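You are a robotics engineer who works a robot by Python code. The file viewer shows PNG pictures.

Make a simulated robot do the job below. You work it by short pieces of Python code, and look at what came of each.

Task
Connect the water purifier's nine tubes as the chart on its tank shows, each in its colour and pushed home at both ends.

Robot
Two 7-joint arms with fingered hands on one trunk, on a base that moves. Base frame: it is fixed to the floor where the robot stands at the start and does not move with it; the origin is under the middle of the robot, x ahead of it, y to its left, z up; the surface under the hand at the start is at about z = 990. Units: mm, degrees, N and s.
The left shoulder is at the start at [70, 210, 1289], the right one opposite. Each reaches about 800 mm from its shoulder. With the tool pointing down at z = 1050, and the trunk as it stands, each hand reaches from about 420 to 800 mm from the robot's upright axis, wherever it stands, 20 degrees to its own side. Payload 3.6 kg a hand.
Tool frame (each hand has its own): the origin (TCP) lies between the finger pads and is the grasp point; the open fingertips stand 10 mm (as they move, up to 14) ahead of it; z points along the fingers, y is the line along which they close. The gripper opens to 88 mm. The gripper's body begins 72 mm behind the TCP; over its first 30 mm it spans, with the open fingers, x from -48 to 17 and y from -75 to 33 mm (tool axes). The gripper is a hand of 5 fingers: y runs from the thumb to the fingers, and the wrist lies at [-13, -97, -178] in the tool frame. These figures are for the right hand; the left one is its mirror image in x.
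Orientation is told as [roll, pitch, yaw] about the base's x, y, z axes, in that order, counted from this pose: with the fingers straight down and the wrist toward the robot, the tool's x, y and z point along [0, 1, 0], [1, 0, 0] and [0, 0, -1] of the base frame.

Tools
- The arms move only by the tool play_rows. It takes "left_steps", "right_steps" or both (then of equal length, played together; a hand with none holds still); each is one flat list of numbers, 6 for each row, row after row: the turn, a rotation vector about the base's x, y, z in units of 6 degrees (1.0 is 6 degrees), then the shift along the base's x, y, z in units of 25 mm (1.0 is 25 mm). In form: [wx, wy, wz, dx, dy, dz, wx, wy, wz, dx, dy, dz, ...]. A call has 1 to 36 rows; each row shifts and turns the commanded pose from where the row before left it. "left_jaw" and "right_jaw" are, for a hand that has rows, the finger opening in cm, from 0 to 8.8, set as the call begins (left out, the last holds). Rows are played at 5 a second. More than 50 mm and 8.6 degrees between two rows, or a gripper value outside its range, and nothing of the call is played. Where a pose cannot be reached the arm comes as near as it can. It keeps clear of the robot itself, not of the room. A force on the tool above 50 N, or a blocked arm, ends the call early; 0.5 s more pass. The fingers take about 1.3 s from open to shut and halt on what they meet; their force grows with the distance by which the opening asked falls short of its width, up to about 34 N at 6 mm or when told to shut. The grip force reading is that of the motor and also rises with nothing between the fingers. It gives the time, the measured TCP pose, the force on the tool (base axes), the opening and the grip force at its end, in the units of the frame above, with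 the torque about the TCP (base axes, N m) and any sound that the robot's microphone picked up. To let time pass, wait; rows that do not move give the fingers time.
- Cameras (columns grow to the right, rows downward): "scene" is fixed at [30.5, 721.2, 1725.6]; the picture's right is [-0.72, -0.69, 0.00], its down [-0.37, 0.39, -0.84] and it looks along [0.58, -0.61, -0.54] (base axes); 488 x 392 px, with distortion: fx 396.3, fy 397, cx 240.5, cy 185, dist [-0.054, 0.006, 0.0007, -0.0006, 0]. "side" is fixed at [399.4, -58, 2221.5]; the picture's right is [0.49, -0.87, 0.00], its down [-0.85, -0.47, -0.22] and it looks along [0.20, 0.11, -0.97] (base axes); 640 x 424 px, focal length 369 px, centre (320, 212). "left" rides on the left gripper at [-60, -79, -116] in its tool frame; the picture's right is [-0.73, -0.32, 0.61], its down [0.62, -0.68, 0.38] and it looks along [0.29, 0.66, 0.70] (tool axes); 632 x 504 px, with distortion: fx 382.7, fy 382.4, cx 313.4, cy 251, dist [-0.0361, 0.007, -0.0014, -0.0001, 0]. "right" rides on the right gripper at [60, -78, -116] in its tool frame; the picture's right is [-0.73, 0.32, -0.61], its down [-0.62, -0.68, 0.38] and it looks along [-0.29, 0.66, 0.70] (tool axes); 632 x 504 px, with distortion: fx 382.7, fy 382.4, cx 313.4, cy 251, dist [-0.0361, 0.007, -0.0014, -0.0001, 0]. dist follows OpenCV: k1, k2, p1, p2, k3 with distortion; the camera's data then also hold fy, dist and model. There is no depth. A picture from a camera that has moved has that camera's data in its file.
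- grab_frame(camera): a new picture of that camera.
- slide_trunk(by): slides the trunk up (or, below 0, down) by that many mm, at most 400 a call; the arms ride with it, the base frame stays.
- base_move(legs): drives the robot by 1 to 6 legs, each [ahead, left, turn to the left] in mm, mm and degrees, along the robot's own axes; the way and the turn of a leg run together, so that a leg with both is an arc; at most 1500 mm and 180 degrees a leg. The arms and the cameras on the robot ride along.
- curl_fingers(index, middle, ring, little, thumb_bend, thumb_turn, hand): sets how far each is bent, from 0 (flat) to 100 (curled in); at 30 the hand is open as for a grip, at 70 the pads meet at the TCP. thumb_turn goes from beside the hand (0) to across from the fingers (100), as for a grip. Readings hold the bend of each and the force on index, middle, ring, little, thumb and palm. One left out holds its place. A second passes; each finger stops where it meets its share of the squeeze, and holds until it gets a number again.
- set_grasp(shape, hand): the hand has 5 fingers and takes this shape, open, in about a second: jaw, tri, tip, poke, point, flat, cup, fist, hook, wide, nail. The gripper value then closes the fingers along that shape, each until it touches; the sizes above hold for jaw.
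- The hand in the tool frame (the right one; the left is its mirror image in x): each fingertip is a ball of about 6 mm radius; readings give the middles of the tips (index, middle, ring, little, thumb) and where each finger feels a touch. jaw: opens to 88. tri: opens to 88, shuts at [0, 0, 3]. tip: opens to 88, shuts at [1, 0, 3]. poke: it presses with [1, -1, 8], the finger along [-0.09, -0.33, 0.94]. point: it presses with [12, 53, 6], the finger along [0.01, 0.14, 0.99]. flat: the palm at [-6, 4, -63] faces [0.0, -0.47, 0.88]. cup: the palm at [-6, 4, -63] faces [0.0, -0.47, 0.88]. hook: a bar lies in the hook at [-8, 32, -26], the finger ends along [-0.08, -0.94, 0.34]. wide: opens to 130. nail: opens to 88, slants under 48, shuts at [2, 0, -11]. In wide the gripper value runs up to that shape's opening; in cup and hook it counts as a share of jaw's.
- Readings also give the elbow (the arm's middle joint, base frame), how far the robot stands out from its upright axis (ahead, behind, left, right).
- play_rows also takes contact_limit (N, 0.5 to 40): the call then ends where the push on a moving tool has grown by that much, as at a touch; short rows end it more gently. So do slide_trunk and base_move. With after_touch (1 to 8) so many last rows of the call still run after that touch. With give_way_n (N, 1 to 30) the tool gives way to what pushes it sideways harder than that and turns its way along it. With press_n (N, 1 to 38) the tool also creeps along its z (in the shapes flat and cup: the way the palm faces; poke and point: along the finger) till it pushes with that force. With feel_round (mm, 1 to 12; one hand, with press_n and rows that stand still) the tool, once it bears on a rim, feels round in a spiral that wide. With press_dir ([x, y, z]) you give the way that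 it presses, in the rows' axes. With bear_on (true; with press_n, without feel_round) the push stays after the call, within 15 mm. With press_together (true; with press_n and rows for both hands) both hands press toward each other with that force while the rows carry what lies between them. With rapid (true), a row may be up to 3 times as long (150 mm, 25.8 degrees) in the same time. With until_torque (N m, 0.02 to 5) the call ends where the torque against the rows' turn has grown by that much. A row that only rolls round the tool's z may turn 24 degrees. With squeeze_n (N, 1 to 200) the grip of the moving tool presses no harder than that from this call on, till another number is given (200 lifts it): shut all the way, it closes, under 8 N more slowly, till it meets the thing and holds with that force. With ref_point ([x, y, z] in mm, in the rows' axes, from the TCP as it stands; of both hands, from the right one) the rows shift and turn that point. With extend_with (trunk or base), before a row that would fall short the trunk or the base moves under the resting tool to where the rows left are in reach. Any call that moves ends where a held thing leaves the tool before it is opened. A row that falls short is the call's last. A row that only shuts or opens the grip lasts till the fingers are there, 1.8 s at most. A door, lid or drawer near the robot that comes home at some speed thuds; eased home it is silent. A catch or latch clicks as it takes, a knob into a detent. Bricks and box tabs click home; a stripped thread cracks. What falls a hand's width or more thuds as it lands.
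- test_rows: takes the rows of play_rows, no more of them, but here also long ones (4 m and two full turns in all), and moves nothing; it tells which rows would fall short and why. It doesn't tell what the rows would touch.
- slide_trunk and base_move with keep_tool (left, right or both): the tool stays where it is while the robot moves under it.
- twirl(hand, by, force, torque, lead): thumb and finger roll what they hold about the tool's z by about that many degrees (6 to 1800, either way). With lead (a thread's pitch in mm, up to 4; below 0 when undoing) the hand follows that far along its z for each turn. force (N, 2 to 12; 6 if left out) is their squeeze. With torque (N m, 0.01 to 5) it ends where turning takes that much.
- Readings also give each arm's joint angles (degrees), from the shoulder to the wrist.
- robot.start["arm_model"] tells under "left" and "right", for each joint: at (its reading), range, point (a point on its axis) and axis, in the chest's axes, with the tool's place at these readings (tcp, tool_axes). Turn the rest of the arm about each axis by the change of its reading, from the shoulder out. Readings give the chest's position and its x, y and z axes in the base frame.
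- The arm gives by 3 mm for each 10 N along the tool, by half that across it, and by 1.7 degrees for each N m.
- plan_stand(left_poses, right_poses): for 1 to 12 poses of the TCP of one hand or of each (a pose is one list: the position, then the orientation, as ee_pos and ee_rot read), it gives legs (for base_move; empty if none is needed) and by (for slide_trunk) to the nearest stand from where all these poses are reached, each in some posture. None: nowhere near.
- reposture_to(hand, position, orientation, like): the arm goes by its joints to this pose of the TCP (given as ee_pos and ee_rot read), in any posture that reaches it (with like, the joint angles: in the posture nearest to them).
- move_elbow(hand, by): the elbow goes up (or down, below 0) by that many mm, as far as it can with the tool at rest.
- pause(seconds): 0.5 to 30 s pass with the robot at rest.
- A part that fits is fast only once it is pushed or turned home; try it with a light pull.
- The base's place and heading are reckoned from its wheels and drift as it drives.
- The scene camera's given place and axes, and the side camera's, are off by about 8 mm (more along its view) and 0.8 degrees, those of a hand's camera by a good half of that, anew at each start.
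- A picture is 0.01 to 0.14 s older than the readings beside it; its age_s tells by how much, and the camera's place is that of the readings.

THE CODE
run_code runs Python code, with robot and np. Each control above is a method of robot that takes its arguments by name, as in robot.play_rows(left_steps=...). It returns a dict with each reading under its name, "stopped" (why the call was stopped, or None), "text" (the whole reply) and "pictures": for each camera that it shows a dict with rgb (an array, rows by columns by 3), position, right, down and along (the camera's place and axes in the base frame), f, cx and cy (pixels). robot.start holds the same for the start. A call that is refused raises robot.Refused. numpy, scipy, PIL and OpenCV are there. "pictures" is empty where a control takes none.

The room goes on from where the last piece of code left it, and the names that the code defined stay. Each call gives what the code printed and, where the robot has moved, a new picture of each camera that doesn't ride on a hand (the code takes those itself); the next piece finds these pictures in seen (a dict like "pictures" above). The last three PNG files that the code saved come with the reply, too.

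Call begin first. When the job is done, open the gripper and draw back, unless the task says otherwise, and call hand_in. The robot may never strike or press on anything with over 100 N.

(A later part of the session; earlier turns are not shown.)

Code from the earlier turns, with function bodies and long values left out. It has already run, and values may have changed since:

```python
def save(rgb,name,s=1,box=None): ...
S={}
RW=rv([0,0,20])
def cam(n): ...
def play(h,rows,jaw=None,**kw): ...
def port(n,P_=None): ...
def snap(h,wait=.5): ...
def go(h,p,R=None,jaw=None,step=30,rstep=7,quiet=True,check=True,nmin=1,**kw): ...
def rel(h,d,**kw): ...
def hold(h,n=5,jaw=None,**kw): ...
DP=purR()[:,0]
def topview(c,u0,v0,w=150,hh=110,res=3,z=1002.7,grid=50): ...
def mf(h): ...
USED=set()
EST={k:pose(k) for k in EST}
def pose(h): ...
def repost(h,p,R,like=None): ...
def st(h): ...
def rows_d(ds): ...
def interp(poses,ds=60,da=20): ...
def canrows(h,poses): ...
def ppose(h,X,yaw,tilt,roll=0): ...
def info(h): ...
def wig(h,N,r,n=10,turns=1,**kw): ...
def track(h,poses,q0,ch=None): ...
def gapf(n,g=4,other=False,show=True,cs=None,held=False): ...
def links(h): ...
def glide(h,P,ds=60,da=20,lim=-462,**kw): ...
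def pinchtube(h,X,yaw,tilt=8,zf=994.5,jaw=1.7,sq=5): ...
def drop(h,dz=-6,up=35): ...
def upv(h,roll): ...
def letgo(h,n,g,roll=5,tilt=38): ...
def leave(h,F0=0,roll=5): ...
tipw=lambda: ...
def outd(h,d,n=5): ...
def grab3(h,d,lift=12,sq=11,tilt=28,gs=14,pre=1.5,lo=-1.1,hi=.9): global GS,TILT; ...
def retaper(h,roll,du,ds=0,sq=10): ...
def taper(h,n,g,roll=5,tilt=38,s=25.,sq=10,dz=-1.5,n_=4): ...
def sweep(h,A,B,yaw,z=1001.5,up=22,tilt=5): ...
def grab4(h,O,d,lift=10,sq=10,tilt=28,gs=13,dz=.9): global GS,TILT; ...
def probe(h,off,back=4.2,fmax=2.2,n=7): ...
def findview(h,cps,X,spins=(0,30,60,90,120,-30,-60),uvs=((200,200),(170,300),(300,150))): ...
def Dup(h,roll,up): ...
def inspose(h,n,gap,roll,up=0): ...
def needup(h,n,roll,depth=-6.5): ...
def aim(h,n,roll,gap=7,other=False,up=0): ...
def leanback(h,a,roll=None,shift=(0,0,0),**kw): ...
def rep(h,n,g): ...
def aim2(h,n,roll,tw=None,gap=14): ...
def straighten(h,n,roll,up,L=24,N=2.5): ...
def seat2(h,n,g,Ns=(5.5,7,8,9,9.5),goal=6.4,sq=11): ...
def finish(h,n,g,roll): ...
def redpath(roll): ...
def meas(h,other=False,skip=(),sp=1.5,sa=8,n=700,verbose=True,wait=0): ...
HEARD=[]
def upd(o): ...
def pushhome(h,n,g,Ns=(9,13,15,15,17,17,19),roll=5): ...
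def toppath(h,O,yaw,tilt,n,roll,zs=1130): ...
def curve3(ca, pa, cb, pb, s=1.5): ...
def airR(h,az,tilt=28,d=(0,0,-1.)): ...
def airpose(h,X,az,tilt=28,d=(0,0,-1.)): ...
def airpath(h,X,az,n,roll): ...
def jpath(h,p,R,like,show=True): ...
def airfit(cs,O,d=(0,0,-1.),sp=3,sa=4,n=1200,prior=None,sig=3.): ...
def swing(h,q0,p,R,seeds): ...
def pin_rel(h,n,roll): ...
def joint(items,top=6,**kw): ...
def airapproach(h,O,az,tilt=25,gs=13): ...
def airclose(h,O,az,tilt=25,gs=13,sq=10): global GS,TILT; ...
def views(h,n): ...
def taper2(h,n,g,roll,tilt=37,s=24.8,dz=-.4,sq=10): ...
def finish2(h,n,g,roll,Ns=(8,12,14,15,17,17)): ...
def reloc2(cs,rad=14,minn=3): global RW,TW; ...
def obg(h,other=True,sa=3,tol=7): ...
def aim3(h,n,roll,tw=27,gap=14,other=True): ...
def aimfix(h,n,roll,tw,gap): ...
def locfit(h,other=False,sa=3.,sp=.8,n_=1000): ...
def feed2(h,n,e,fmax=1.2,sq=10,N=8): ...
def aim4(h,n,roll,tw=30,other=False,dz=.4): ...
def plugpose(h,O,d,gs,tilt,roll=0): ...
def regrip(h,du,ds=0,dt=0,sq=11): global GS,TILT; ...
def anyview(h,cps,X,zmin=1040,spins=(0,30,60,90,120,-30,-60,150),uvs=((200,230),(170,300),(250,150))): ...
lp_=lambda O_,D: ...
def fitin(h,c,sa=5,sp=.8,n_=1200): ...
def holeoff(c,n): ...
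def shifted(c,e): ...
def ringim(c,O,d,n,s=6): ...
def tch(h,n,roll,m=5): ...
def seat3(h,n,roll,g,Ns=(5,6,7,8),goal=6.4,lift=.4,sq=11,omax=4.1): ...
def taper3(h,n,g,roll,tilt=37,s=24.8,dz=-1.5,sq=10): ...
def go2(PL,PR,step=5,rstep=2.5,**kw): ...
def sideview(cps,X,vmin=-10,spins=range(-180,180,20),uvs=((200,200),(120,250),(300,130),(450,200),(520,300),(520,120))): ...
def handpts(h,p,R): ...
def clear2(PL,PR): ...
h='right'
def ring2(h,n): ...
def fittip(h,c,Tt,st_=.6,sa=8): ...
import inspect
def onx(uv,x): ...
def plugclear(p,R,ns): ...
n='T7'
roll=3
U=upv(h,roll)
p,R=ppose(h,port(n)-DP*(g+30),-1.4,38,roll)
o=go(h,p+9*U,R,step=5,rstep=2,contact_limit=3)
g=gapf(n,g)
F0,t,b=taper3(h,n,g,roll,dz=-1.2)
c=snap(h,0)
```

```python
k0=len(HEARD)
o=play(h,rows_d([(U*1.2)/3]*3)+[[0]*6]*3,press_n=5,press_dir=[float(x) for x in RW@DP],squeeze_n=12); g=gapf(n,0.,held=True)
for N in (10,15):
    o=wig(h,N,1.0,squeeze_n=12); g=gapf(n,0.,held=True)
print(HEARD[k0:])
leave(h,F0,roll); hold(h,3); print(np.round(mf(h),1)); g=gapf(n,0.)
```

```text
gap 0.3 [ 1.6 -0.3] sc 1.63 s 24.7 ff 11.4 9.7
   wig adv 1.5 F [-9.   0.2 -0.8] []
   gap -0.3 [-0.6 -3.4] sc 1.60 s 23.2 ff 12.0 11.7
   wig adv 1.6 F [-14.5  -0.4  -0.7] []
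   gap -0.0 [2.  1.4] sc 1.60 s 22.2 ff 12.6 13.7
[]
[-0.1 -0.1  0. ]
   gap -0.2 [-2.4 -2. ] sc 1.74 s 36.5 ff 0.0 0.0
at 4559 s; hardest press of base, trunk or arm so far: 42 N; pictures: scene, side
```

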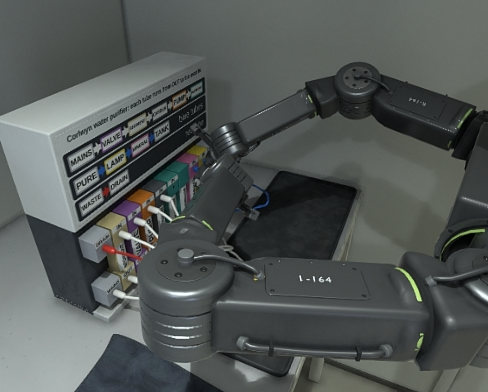

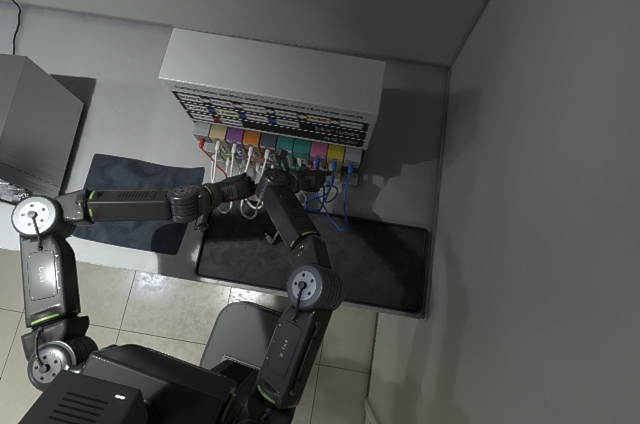

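```python
o=rel(h,[-10,0,35],step=10,contact_limit=4); print(o['stopped'])
EST['left']=pose('left'); o=rel('left',[-90,70,50],step=20,contact_limit=5); print(o['stopped'])
o=rel(h,[-110,-60,40],step=20,contact_limit=5); print(o['stopped'])
st('left'); st('right')
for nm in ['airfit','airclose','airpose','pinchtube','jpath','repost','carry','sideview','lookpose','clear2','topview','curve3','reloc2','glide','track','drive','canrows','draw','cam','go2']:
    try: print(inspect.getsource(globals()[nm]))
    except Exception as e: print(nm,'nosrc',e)
```

```text
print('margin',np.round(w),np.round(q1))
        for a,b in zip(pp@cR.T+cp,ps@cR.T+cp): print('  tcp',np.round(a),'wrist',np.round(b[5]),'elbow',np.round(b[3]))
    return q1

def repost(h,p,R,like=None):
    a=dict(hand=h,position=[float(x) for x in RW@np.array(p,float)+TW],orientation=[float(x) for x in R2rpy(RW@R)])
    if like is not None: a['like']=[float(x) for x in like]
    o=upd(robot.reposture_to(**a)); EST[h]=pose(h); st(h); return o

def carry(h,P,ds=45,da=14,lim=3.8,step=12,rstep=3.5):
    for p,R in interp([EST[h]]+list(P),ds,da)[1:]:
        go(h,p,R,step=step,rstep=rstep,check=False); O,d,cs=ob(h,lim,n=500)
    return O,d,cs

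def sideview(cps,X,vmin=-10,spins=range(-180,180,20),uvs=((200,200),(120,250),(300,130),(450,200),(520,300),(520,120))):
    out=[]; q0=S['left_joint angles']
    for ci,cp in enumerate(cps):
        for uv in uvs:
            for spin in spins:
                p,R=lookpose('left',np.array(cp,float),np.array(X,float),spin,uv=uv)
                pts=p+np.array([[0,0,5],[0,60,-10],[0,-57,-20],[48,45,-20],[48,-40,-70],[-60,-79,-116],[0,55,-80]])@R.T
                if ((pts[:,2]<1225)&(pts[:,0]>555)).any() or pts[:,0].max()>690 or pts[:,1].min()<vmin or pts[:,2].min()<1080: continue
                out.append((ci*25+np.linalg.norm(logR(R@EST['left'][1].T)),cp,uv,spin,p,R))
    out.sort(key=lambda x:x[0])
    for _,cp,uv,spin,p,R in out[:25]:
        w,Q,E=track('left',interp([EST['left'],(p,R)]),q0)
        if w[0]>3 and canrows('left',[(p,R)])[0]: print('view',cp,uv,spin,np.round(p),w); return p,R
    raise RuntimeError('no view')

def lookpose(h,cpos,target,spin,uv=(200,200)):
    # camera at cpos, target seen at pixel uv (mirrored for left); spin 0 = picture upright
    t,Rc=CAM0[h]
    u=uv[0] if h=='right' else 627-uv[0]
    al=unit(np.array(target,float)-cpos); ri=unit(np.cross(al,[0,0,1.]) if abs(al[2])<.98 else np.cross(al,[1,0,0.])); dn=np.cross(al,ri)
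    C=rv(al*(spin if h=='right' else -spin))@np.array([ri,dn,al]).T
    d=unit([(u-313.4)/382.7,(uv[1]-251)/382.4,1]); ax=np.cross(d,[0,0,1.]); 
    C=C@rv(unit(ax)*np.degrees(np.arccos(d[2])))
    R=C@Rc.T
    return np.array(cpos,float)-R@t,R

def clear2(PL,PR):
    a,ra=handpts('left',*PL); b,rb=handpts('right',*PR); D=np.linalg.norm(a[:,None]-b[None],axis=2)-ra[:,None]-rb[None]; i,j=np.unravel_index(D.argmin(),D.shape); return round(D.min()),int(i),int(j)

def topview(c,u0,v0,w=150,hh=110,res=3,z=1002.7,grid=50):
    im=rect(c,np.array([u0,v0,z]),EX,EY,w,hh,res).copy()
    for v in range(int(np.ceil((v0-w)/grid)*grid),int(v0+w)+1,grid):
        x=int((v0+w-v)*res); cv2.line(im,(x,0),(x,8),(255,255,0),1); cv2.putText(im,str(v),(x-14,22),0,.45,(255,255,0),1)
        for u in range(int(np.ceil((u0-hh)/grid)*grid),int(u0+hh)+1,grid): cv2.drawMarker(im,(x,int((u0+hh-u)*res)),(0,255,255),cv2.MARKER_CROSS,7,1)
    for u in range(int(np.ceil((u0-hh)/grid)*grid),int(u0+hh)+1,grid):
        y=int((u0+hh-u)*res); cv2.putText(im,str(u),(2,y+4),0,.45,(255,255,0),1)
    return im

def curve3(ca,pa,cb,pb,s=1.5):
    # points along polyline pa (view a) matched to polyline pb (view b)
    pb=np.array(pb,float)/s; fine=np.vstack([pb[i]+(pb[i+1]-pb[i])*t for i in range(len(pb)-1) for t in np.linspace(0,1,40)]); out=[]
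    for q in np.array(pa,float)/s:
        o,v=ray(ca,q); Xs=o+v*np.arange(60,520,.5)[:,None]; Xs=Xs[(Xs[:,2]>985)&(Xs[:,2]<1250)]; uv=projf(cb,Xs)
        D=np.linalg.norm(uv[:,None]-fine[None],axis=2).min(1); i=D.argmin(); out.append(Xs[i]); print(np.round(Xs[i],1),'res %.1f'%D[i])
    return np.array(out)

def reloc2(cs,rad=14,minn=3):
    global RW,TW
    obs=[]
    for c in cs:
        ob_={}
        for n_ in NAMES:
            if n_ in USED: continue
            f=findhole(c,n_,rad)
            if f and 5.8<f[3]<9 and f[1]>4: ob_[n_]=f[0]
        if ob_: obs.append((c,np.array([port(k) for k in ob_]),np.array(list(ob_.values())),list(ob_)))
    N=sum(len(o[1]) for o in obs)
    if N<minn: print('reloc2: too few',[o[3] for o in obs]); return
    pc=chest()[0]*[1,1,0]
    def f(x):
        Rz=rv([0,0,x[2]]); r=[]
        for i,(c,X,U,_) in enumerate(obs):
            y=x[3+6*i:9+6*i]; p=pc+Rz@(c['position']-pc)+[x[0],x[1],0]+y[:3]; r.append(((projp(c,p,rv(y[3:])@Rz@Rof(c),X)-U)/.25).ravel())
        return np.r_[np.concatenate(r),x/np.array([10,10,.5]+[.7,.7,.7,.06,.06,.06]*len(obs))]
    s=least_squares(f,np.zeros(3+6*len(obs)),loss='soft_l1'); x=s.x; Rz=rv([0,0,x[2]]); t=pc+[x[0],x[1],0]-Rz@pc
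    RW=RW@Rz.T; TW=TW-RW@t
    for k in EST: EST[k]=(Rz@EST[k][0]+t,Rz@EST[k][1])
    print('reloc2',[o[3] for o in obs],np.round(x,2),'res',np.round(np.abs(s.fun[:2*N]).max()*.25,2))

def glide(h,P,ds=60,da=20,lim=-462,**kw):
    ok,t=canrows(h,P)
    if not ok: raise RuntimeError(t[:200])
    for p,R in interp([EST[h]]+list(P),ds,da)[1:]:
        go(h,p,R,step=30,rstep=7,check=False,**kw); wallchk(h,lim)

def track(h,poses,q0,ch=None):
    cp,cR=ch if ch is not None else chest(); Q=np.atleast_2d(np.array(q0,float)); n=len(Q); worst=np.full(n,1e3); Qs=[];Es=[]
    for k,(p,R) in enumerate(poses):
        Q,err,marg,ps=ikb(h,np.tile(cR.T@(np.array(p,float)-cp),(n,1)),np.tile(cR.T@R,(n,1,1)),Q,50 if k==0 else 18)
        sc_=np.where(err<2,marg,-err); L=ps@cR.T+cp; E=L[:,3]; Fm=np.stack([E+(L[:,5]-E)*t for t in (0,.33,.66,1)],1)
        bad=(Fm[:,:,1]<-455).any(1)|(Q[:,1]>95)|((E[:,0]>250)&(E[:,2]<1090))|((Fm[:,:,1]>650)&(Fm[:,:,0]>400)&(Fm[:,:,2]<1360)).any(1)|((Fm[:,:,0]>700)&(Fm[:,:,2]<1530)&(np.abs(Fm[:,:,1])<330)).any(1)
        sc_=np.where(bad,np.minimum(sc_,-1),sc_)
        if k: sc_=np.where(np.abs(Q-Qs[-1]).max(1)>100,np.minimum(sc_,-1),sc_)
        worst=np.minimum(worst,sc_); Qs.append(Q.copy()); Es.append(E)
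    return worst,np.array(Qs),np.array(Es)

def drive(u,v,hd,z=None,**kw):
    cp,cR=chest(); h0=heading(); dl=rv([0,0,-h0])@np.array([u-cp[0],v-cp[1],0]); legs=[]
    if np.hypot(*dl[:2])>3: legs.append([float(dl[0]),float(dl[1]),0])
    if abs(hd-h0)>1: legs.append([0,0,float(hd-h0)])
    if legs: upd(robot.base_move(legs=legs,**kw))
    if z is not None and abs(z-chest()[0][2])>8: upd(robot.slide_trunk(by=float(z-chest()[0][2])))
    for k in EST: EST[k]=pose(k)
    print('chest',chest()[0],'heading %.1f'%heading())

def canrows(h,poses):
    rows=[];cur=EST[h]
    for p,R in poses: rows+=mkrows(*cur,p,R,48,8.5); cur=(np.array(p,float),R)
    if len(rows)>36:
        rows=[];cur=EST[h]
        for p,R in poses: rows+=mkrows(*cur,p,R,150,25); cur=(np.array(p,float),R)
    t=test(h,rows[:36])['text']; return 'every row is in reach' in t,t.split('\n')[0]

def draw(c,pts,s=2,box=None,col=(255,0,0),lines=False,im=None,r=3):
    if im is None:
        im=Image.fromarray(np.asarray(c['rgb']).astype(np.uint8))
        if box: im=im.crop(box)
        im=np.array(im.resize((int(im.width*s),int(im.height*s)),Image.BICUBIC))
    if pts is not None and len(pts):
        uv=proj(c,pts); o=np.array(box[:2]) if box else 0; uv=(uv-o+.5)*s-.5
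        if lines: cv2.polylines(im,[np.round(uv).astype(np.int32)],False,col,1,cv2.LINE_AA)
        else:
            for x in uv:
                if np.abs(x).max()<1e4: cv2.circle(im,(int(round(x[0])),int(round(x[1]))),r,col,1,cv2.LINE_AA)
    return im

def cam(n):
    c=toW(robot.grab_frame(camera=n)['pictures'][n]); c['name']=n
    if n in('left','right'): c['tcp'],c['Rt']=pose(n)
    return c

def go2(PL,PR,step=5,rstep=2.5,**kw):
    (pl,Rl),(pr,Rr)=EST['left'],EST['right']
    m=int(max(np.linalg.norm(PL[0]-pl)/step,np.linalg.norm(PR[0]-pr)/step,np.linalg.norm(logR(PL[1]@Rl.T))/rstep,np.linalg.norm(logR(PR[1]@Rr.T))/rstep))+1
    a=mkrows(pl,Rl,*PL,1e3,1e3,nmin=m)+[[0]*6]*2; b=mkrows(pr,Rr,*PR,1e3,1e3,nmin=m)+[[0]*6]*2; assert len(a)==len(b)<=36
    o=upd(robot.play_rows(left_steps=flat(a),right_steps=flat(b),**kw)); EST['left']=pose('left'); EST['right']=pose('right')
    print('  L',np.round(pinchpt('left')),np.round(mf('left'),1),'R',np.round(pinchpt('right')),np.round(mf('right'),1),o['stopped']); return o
at 4573 s; hardest press of base, trunk or arm so far: 42 N; pictures: scene, side
```

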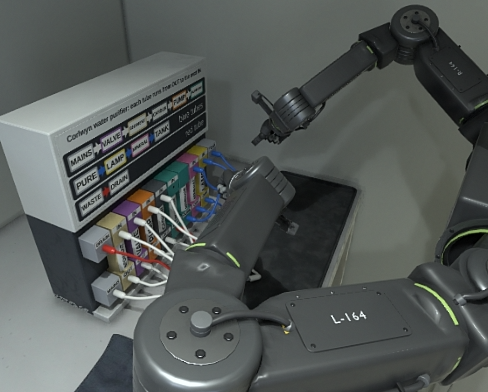

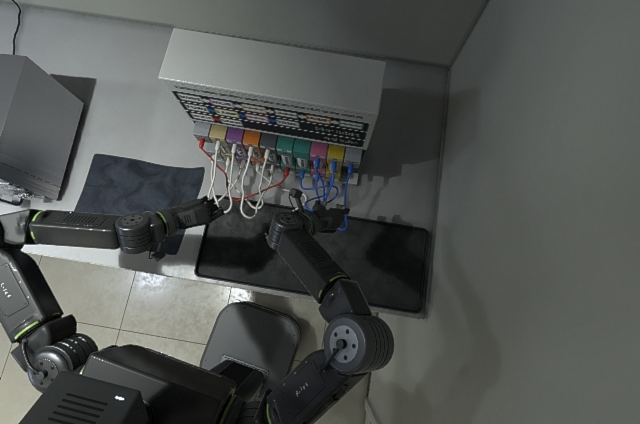

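```python
st('left'); st('right')
cl=snap('left'); cr=snap('right',0); save(cl['rgb'],'a.png',1.5); save(cr['rgb'],'b.png',1.5); print(port('B3'),port('T5'))
```

```text
left p [ 532.95  118.17 1285.9 ] q [ 105.   57. -102.  133. -128.   46. -162.] elb [ 368.  504. 1449.] F [0.1  0.28 0.7 ] open 29.7 grip 0.0
right p [ 597.05 -189.51 1277.1 ] q [ 126.   27. -135.  106. -111.   76.   -7.] elb [ 287. -272. 1554.] F [ 0.42  0.28 -0.7 ] open 21.8 grip 0.2
[ 753.87   70.32 1060.58] [ 751.37  -29.68 1190.55]
at 4574 s; hardest press of base, trunk or arm so far: 42 N; pictures: scene, side, a.png, b.png
```

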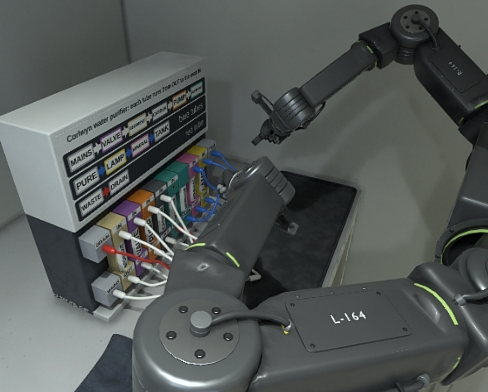

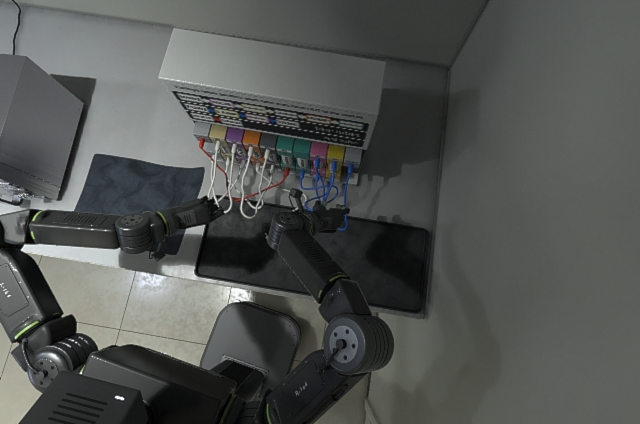

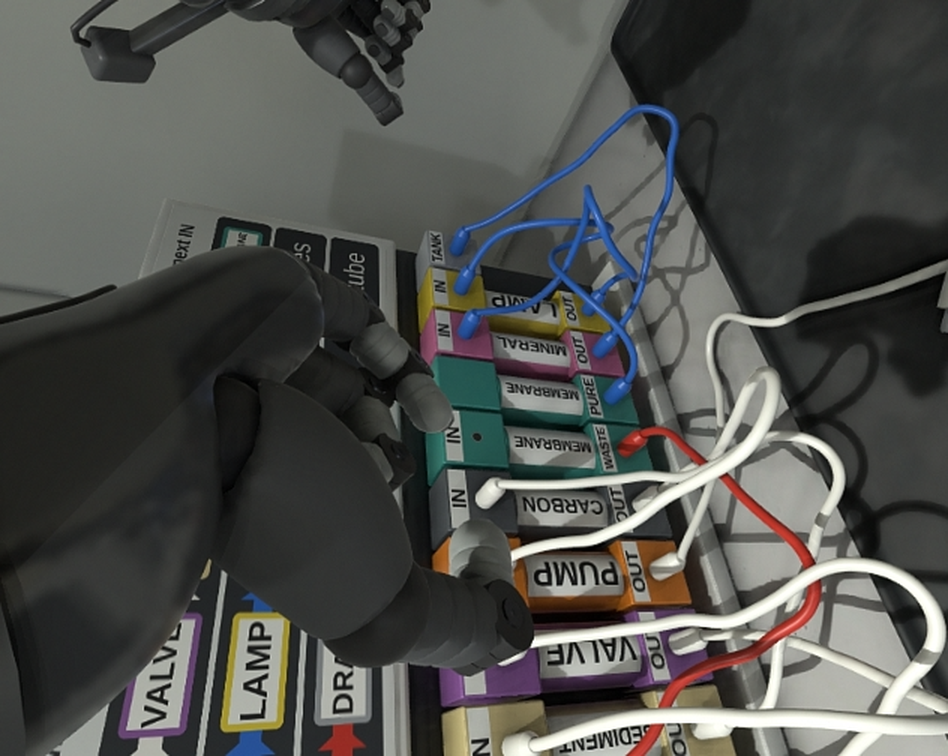

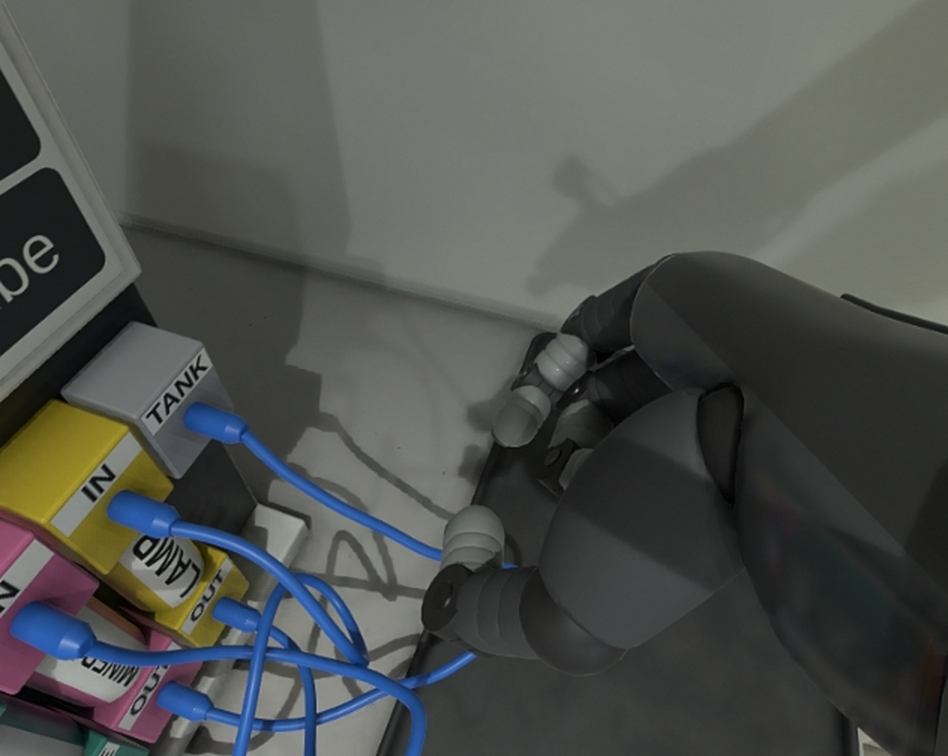

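```python
h='right'
pa,Ra=airpose(h,[470,-170,1230],50,26)
q1=jpath(h,pa,Ra,[62,75,-92,96,-19,61,-8])
print(canrows(h,[(pa,Ra)]))
print(np.round(EST['left'][1],2))
```

```text
margin [12.] [ 81.  66. -94.  93. -22.  69.  11.]
  tcp [ 595. -189. 1278.] wrist [ 479.  -99. 1418.] elbow [ 287. -272. 1555.]
  tcp [ 560. -178. 1223.] wrist [ 487. -122. 1404.] elbow [ 286. -302. 1518.]
  tcp [ 525. -159. 1189.] wrist [ 492. -154. 1389.] elbow [ 277. -329. 1481.]
  tcp [ 497. -141. 1175.] wrist [ 493. -194. 1371.] elbow [ 260. -353. 1447.]
  tcp [ 480. -131. 1181.] wrist [ 488. -240. 1352.] elbow [ 235. -373. 1418.]
  tcp [ 474. -137. 1200.] wrist [ 474. -290. 1333.] elbow [ 206. -390. 1395.]
  tcp [ 476. -162. 1227.] wrist [ 451. -342. 1317.] elbow [ 172. -403. 1379.]
(True, 'every row is in reach')
[[ 0.81  0.2   0.54]
 [ 0.26 -0.97 -0.02]
 [ 0.52  0.16 -0.84]]
at 4574 s; hardest press of base, trunk or arm so far: 42 N; pictures: scene, side
```

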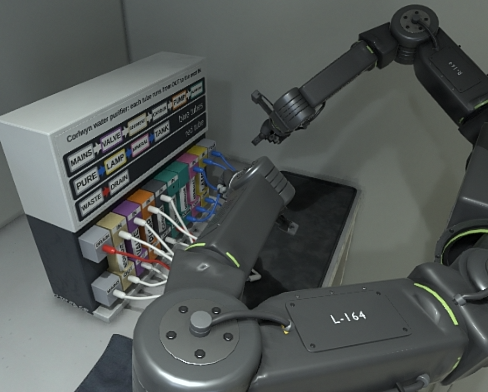

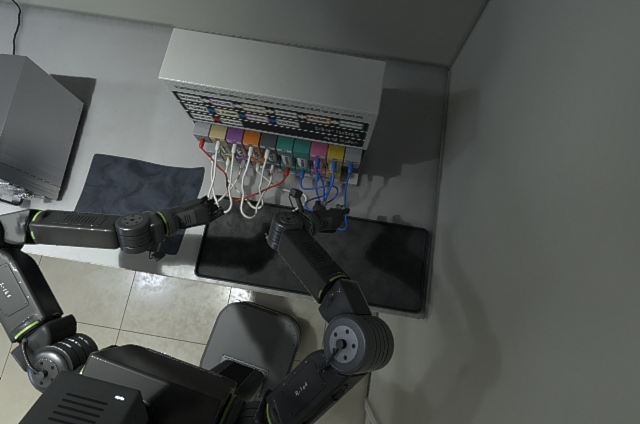

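```python
o=repost('right',pa,Ra,like=q1); print(o['stopped'])
PL=ppose('left',[520,-10,1230],-160,0)
w,Q,E=track('left',interp([EST['left'],PL]),S['left_joint angles']); print(w,np.round(Q[-1,0]),np.round(E[:,0]))
print(canrows('left',[PL]))
for like in ([60,60,-70,100,-40,40,-30],[90,60,-100,110,-100,60,-100],[-60,-75,92,96,19,61,8]):
    q=jpath('left',*PL,like,show=False); print(np.round(q))
print([(j['range']) for j in robot.start['arm_model']['left']['joints']] if 'joints' in robot.start['arm_model']['left'] else robot.start['arm_model']['left'].keys())
cr=snap('right'); save(cr['rgb'],'b.png',1.5)
```

```text
right p [ 476.34 -162.57 1228.3 ] q [ 83.  67. -95.  94. -22.  69.  12.] elb [ 167. -404. 1375.] F [0.03 0.09 0.3 ] open 21.8 grip 0.0
None
[11.57] [ 108.   26. -111.  103.  -89.   38. -160.] [[ 361.  499. 1487.]
 [ 392.  451. 1499.]
 [ 415.  404. 1497.]
 [ 435.  361. 1473.]]
(True, 'every row is in reach')
[ 133.    6. -146.  103.  -13.    9.  146.]
[ 102.   27. -105.  103.  -93.   43. -161.]
[  56.   18.  -46.   96. -117.   80.  171.]
dict_keys(['at', 'range', 'point', 'axis', 'slides', 'tcp', 'tool_axes'])
at 4577 s; hardest press of base, trunk or arm so far: 42 N; pictures: scene, side, b.png
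```

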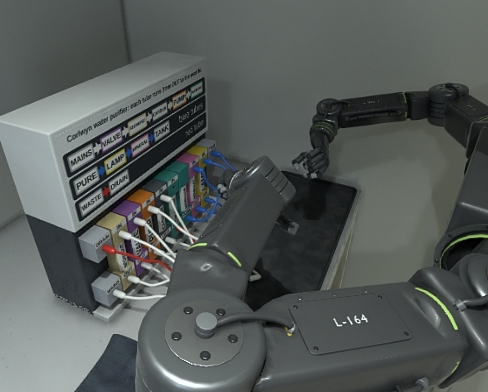

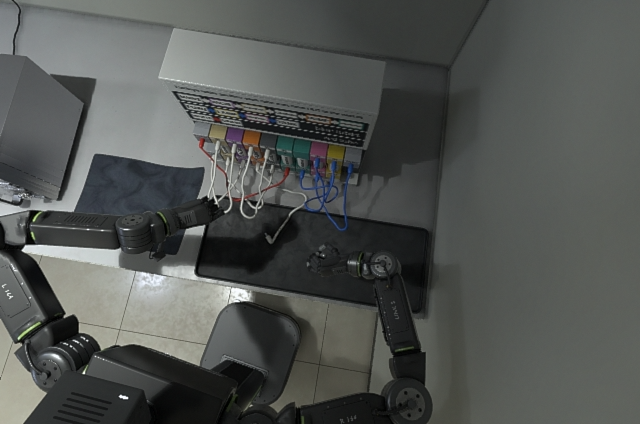

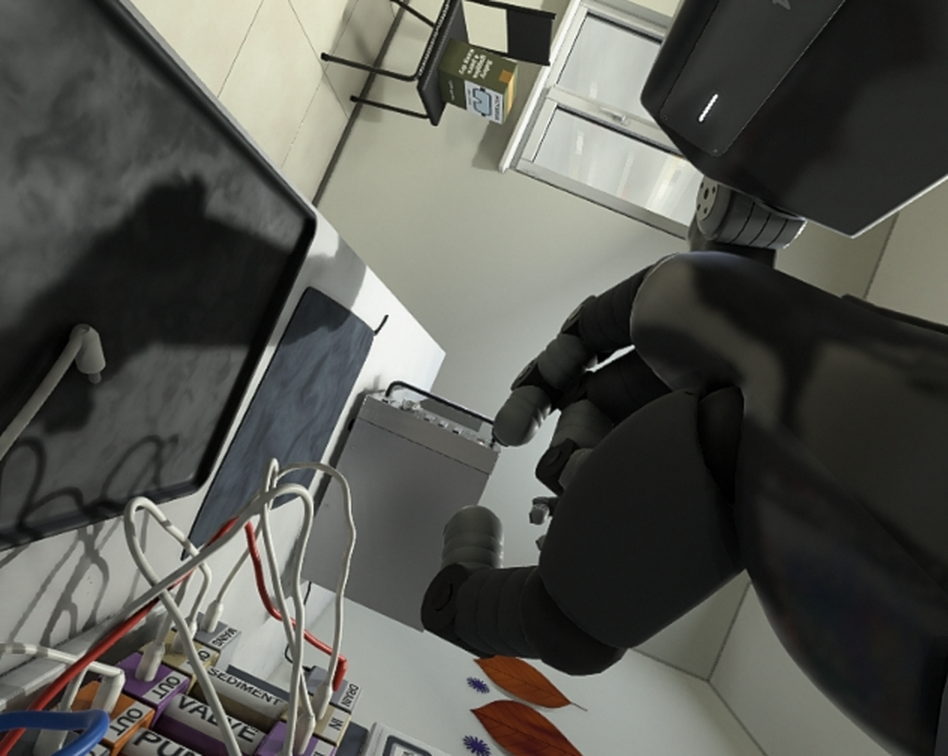

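```python
h='left'
PL=ppose('left',[505,-10,1235],-160,0); print(clear2(PL,EST['right']))
o=go('left',EST['left'][0]+[-28,-20,0],EST['left'][1],step=20)
glide('left',[PL],lim=-2000); st('left')
cl=snap('left'); cr=snap('right',0); cs_=cam('side')
save(cl['rgb'],'a.png',1.5)
save(np.hstack([topview(cl,590,0,130,120,2.5,z=998),topview(cs_,590,0,130,120,2.5,z=998)]),'b.png')
```

```text
(108, 3, 9)
left p [ 507.29   -8.82 1225.9 ] q [  99.   29.  -99.  107.  -97.   48. -157.] elb [ 438.  376. 1435.] F [ 0.53 -0.29  1.  ] open 29.7 grip 0.1
at 4583 s; hardest press of base, trunk or arm so far: 42 N; pictures: scene, side, a.png, b.png
```

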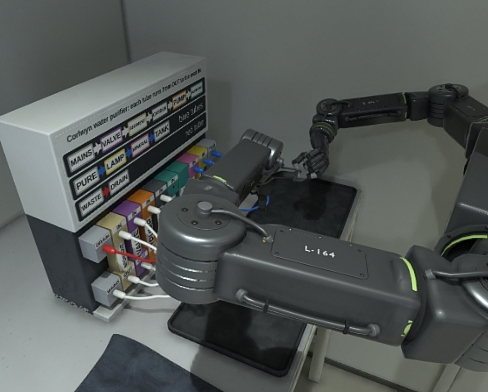

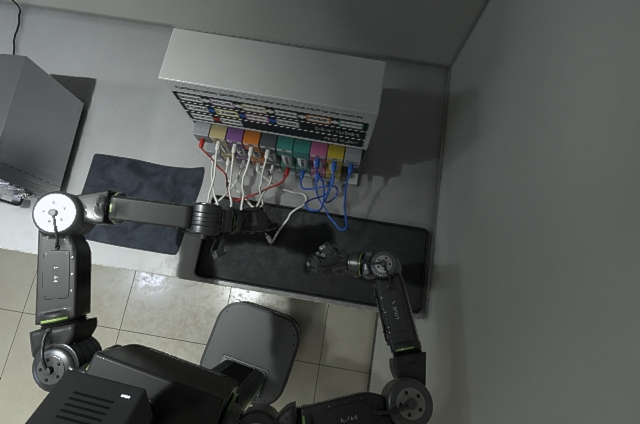

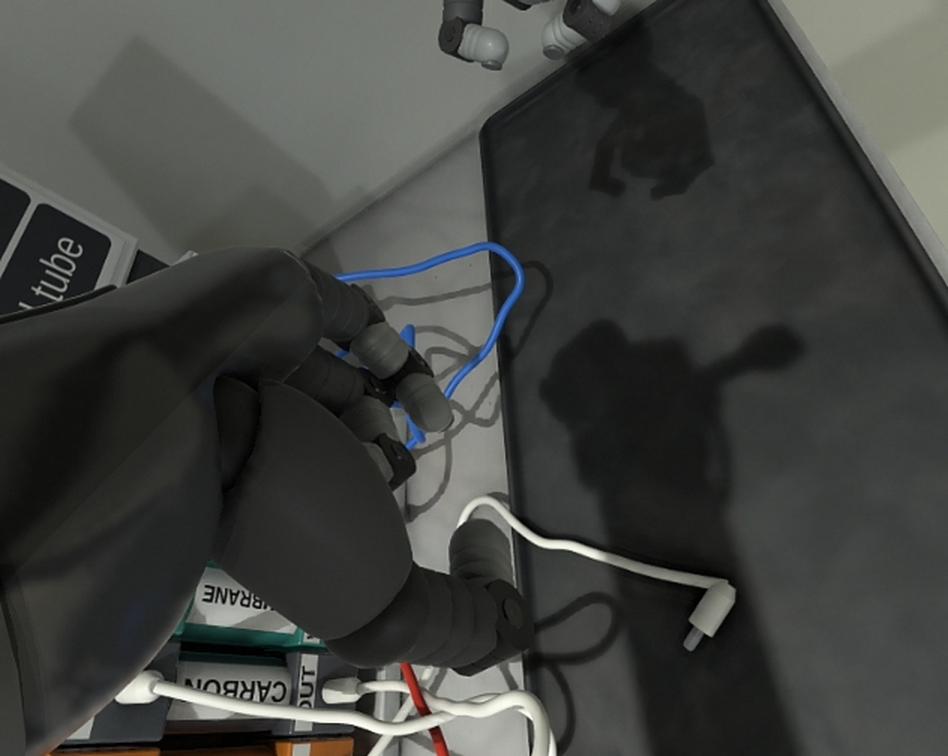

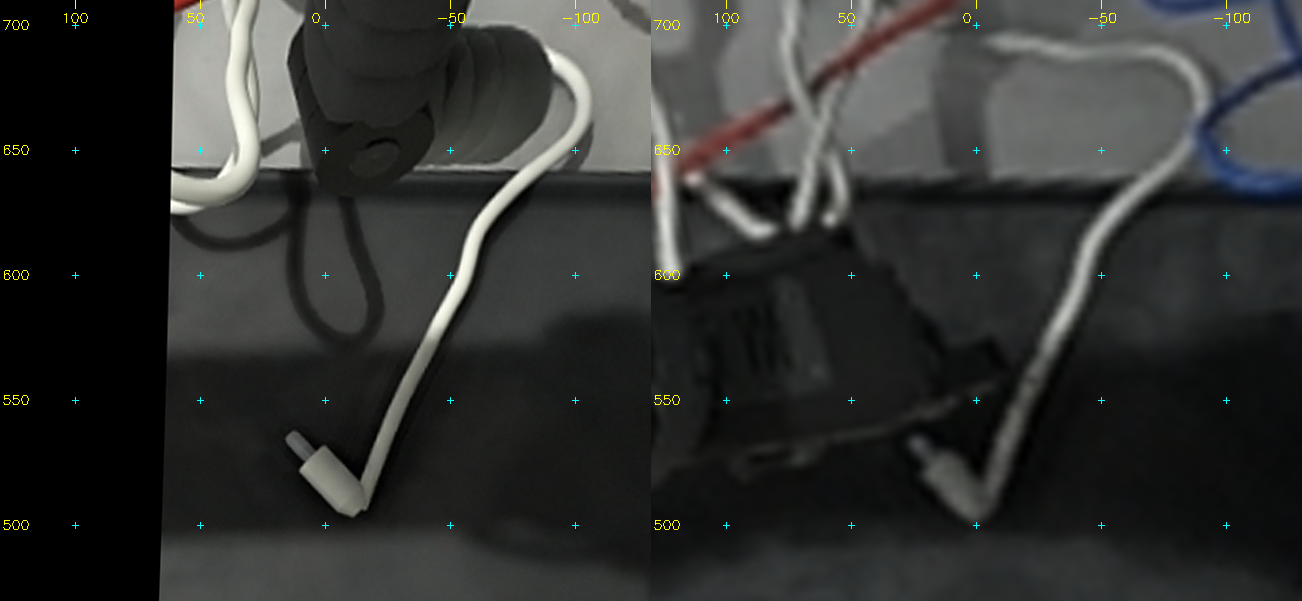

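```python
print(robot.start['arm_model']['left']['range'])
pa_=[(150,505),(135,503),(128,520),(133,550),(150,580)]
pb_=[(360,688),(420,693),(470,702),(520,697),(538,712),(545,750)]
pb2=[(165,692),(260,708),(370,722),(420,728),(470,712),(510,712),(528,725),(533,750)]
L1=curve3(cr,pa_,cl,pb_); L2=curve3(cr,pa_,cl,pb2)
X=np.array([556,-34,1001.])
for yaw in (-165,-175,-185,-195):
    for tilt in (-5,8):
        P=[EST['left'],ppose('left',X+[-20,-10,150],yaw,tilt),ppose('left',X,yaw,tilt),ppose('left',[535,-50,1170],-150,0)]
        w,Q,E=track('left',interp(P),S['left_joint angles']); hp,r=handpts('left',*P[2])
        print(yaw,tilt,np.round(w),np.round(Q[:,0,6].min()),'elb',np.round(E[:,0].max(0)),np.round(E[:,0].min(0)),'loop',round(min((np.linalg.norm(hp-x,axis=1)-r).min() for x in np.vstack([L1,L2]))))
```

```text
[[-66.0, 170.0], [-23.0, 147.0], [-147.0, 147.0], [2.0, 144.0], [-164.0, 164.0], [-81.0, 81.0], [-172.0, 172.0]]
[ 602.6   42.7 1048.8] res 0.2
[ 611.1   55.9 1032.3] res 0.1
[ 613.7   34.5 1043.4] res 0.1
[ 628.6   33.  1054.7] res 0.4
[ 640.3   31.6 1072.9] res 0.4
[ 608.7   57.4 1041.6] res 4.2
[ 611.8   57.6 1031.4] res 7.6
[ 618.2   44.4 1038.3] res 0.2
[ 631.3   38.3 1052.1] res 0.3
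[ 645.2   40.7 1068.9] res 0.1
-165 -5 [8.] -164.0 elb [ 452.  368. 1458.] [ 438.  273. 1351.] loop 49
-165 8 [-180.] -171.0 elb [ 452.  368. 1458.] [ 438.  303. 1338.] loop 36
-175 -5 [-209.] -171.0 elb [ 446.  368. 1503.] [ 421.  192. 1385.] loop 44
-175 8 [-268.] -171.0 elb [ 452.  389. 1458.] [ 433.  295. 1337.] loop 33
-185 -5 [-196.] -171.0 elb [ 448.  368. 1493.] [ 429.  233. 1378.] loop 40
-185 8 [-370.] -171.0 elb [ 452.  400. 1458.] [ 410.  292. 1267.] loop 30
-195 -5 [-343.] -171.0 elb [ 445.  400. 1545.] [ 402.  223. 1371.] loop 37
-195 8 [-466.] -171.0 elb [ 450.  404. 1472.] [ 389.  294. 1227.] loop 29
at 4583 s; hardest press of base, trunk or arm so far: 42 N; pictures: none, as the robot has not moved
```

```python
h='left'; hold(h,3,jaw=2.2,squeeze_n=20)
yaw,tilt=-165,-5
o=go(h,*ppose(h,X+[-25,-8,130],yaw,tilt),step=20,contact_limit=5); print(o['stopped'])
o=go(h,*ppose(h,X+[0,0,35],yaw,tilt),step=15,contact_limit=4); print(o['stopped']); st(h); info(h)
cl2=snap('left'); save(cl2['rgb'],'a.png',1.5)
save(np.hstack([topview(cl2,560,-30,60,70,5,z=998,grid=10),topview(cl,560,-30,60,70,5,z=998,grid=10)]),'b.png')
```

```text
None
None
left p [ 559.58  -32.54 1027.5 ] q [  79.   17. -109.   82. -109.   30. -172.] elb [ 440.  317. 1324.] F [0.26 0.44 0.1 ] open 22.4 grip 0.0
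   bend [71.0, 93.0] [50.0, 100.0] I [-2.3, 17.2, -10.8] M [6.7, -3.0, -39.4] T [-2.2, -17.7, -12.8] ff [0.1, 0.0, 0.0] touch []
at 4595 s; hardest press of base, trunk or arm so far: 42 N; pictures: scene, side, a.png, b.png
```

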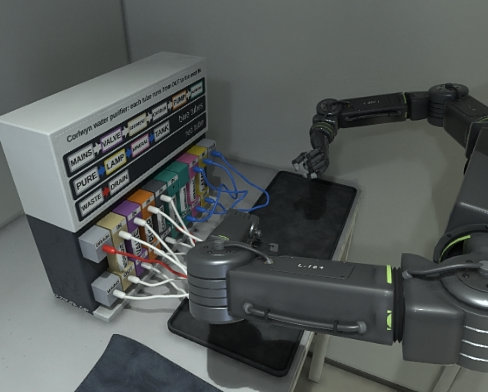

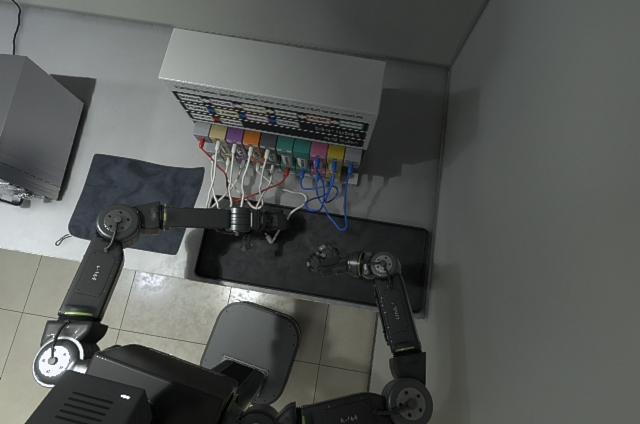

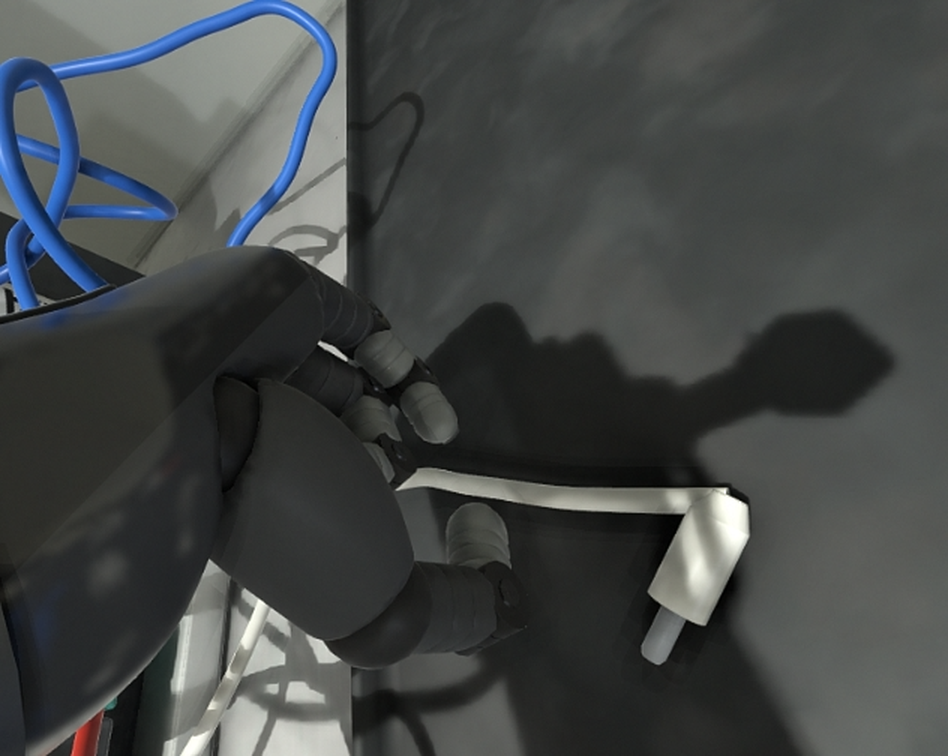

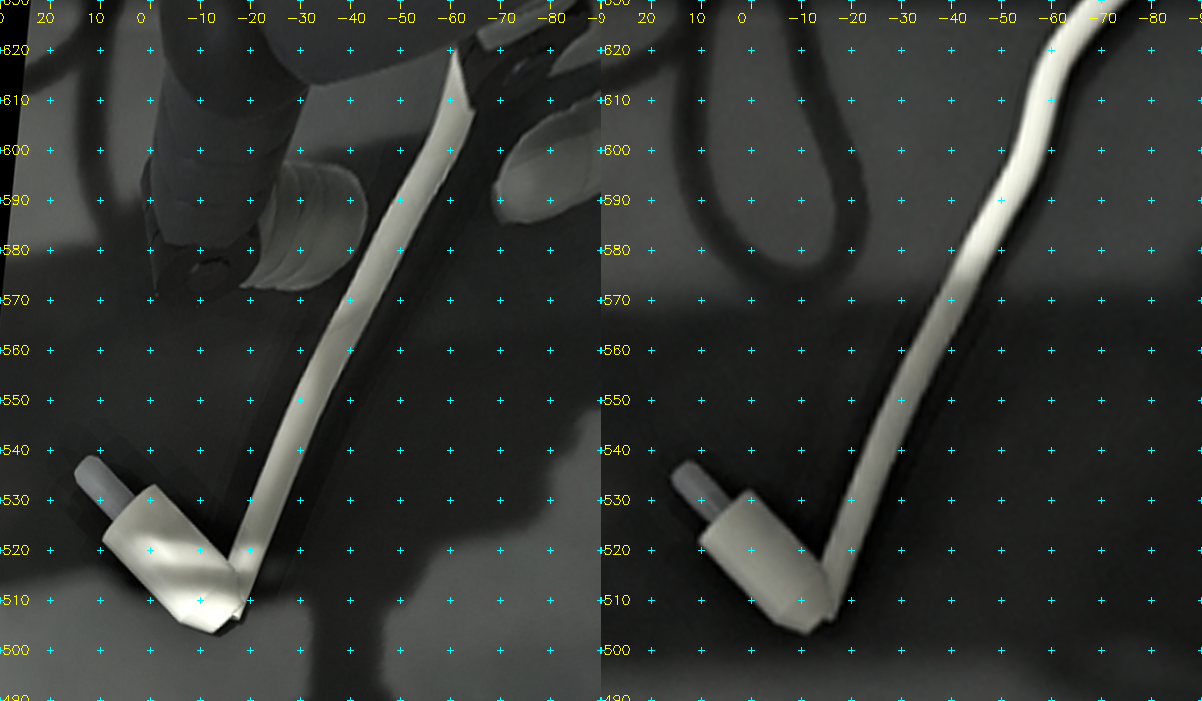

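```python
X=np.array([564,-37.7,1001.]); yaw=-163
print(canrows(h,[ppose(h,X-[0,0,4],yaw,tilt)]))
c=pinchtube(h,X,yaw,tilt=-5,jaw=2.0); st(h); save(c['rgb'],'a.png',1.5)
```

```text
(True, 'every row is in reach')
  touch 2.3 [2.5, 0.0, 0.0, 0.0, 0.1, 0.1] [[-5.4, 12.9, -3.8], None, None, None, None] z 1000.3
   bend [76.0, 100.0] [51.0, 100.0] I [-3.1, 4.8, -11.3] M [7.1, -1.7, -48.7] T [-2.0, -7.6, -12.0] ff [2.4, 0.0, 0.0] touch [[-6.9, 6.3, -5.3]]
   bend [76.0, 100.0] [51.0, 100.0] I [-3.1, 4.8, -11.3] M [7.1, -1.7, -48.7] T [-2.0, -7.6, -12.0] ff [0.0, 0.1, 0.0] touch []
left p [566.36 -35.88 997.1 ] q [  77.   13. -114.   74. -110.   25. -169.] elb [ 440.  294. 1322.] F [ 0.58  0.75 -0.3 ] open 0.7 grip 5.0
at 4607 s; hardest press of base, trunk or arm so far: 42 N; pictures: scene, side, a.png
```

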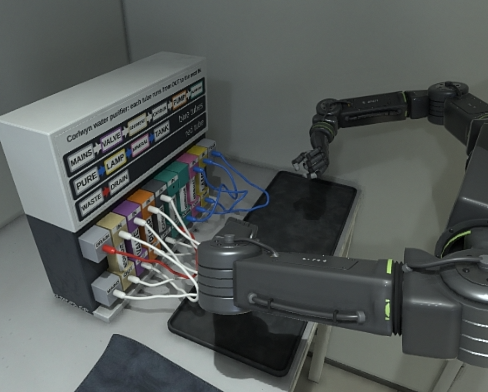

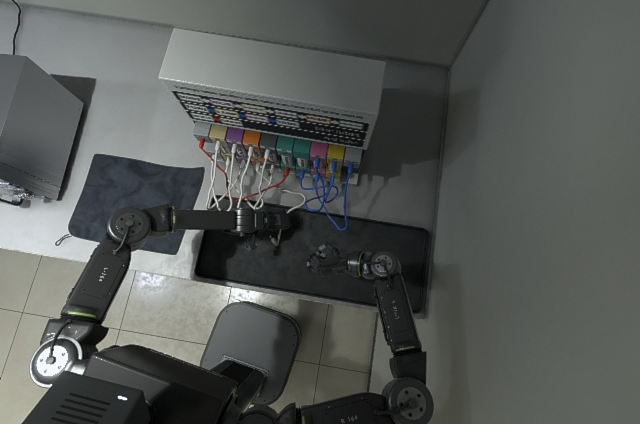

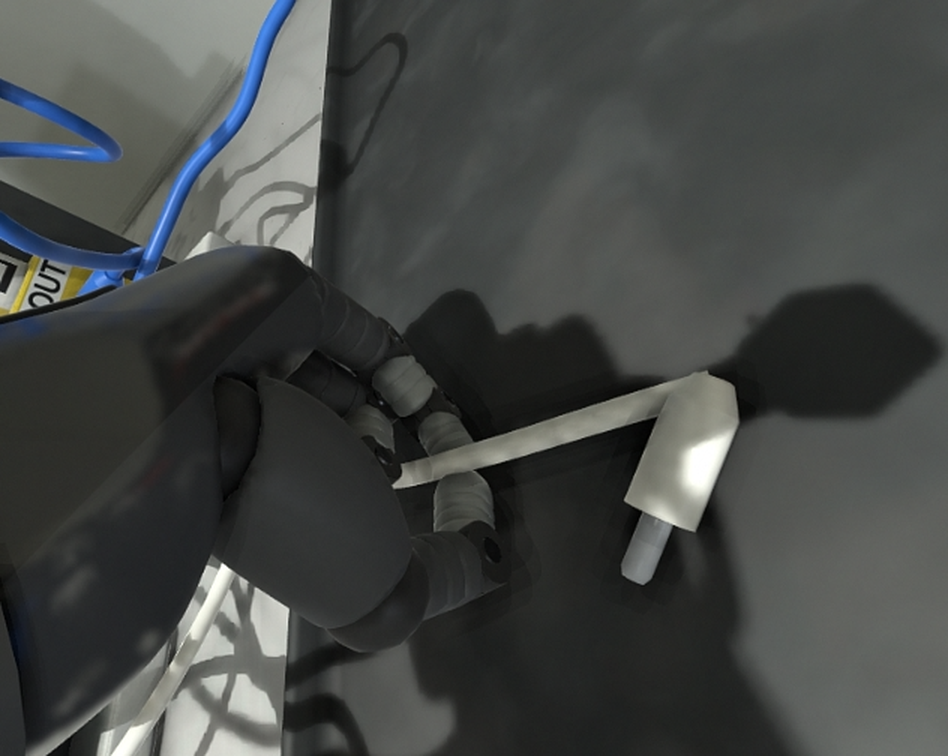

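```python
o=go(h,*ppose(h,[556,-42,1070],-160,-3),step=8,rstep=2,contact_limit=3); print(o['stopped'],np.round(mf(h),1))
o=go(h,*ppose(h,[548,-52,1135],-152,0),step=8,rstep=2,contact_limit=3); print(o['stopped'],np.round(mf(h),1)); hold(h,5); info(h)
cl=snap('left'); cr=snap('right',0); save(cl['rgb'],'a.png',1.5); save(cr['rgb'],'b.png',1.5)
```

```text
None [ 0.8 -1.2  2.5]
None [ 0.8 -1.2  2.5]
   bend [76.0, 100.0] [51.0, 100.0] I [-3.5, 3.6, -11.0] M [7.1, -1.7, -48.7] T [-2.0, -7.6, -12.0] ff [0.0, 0.0, 0.0] touch []
at 4615 s; hardest press of base, trunk or arm so far: 42 N; pictures: scene, side, a.png, b.png
```

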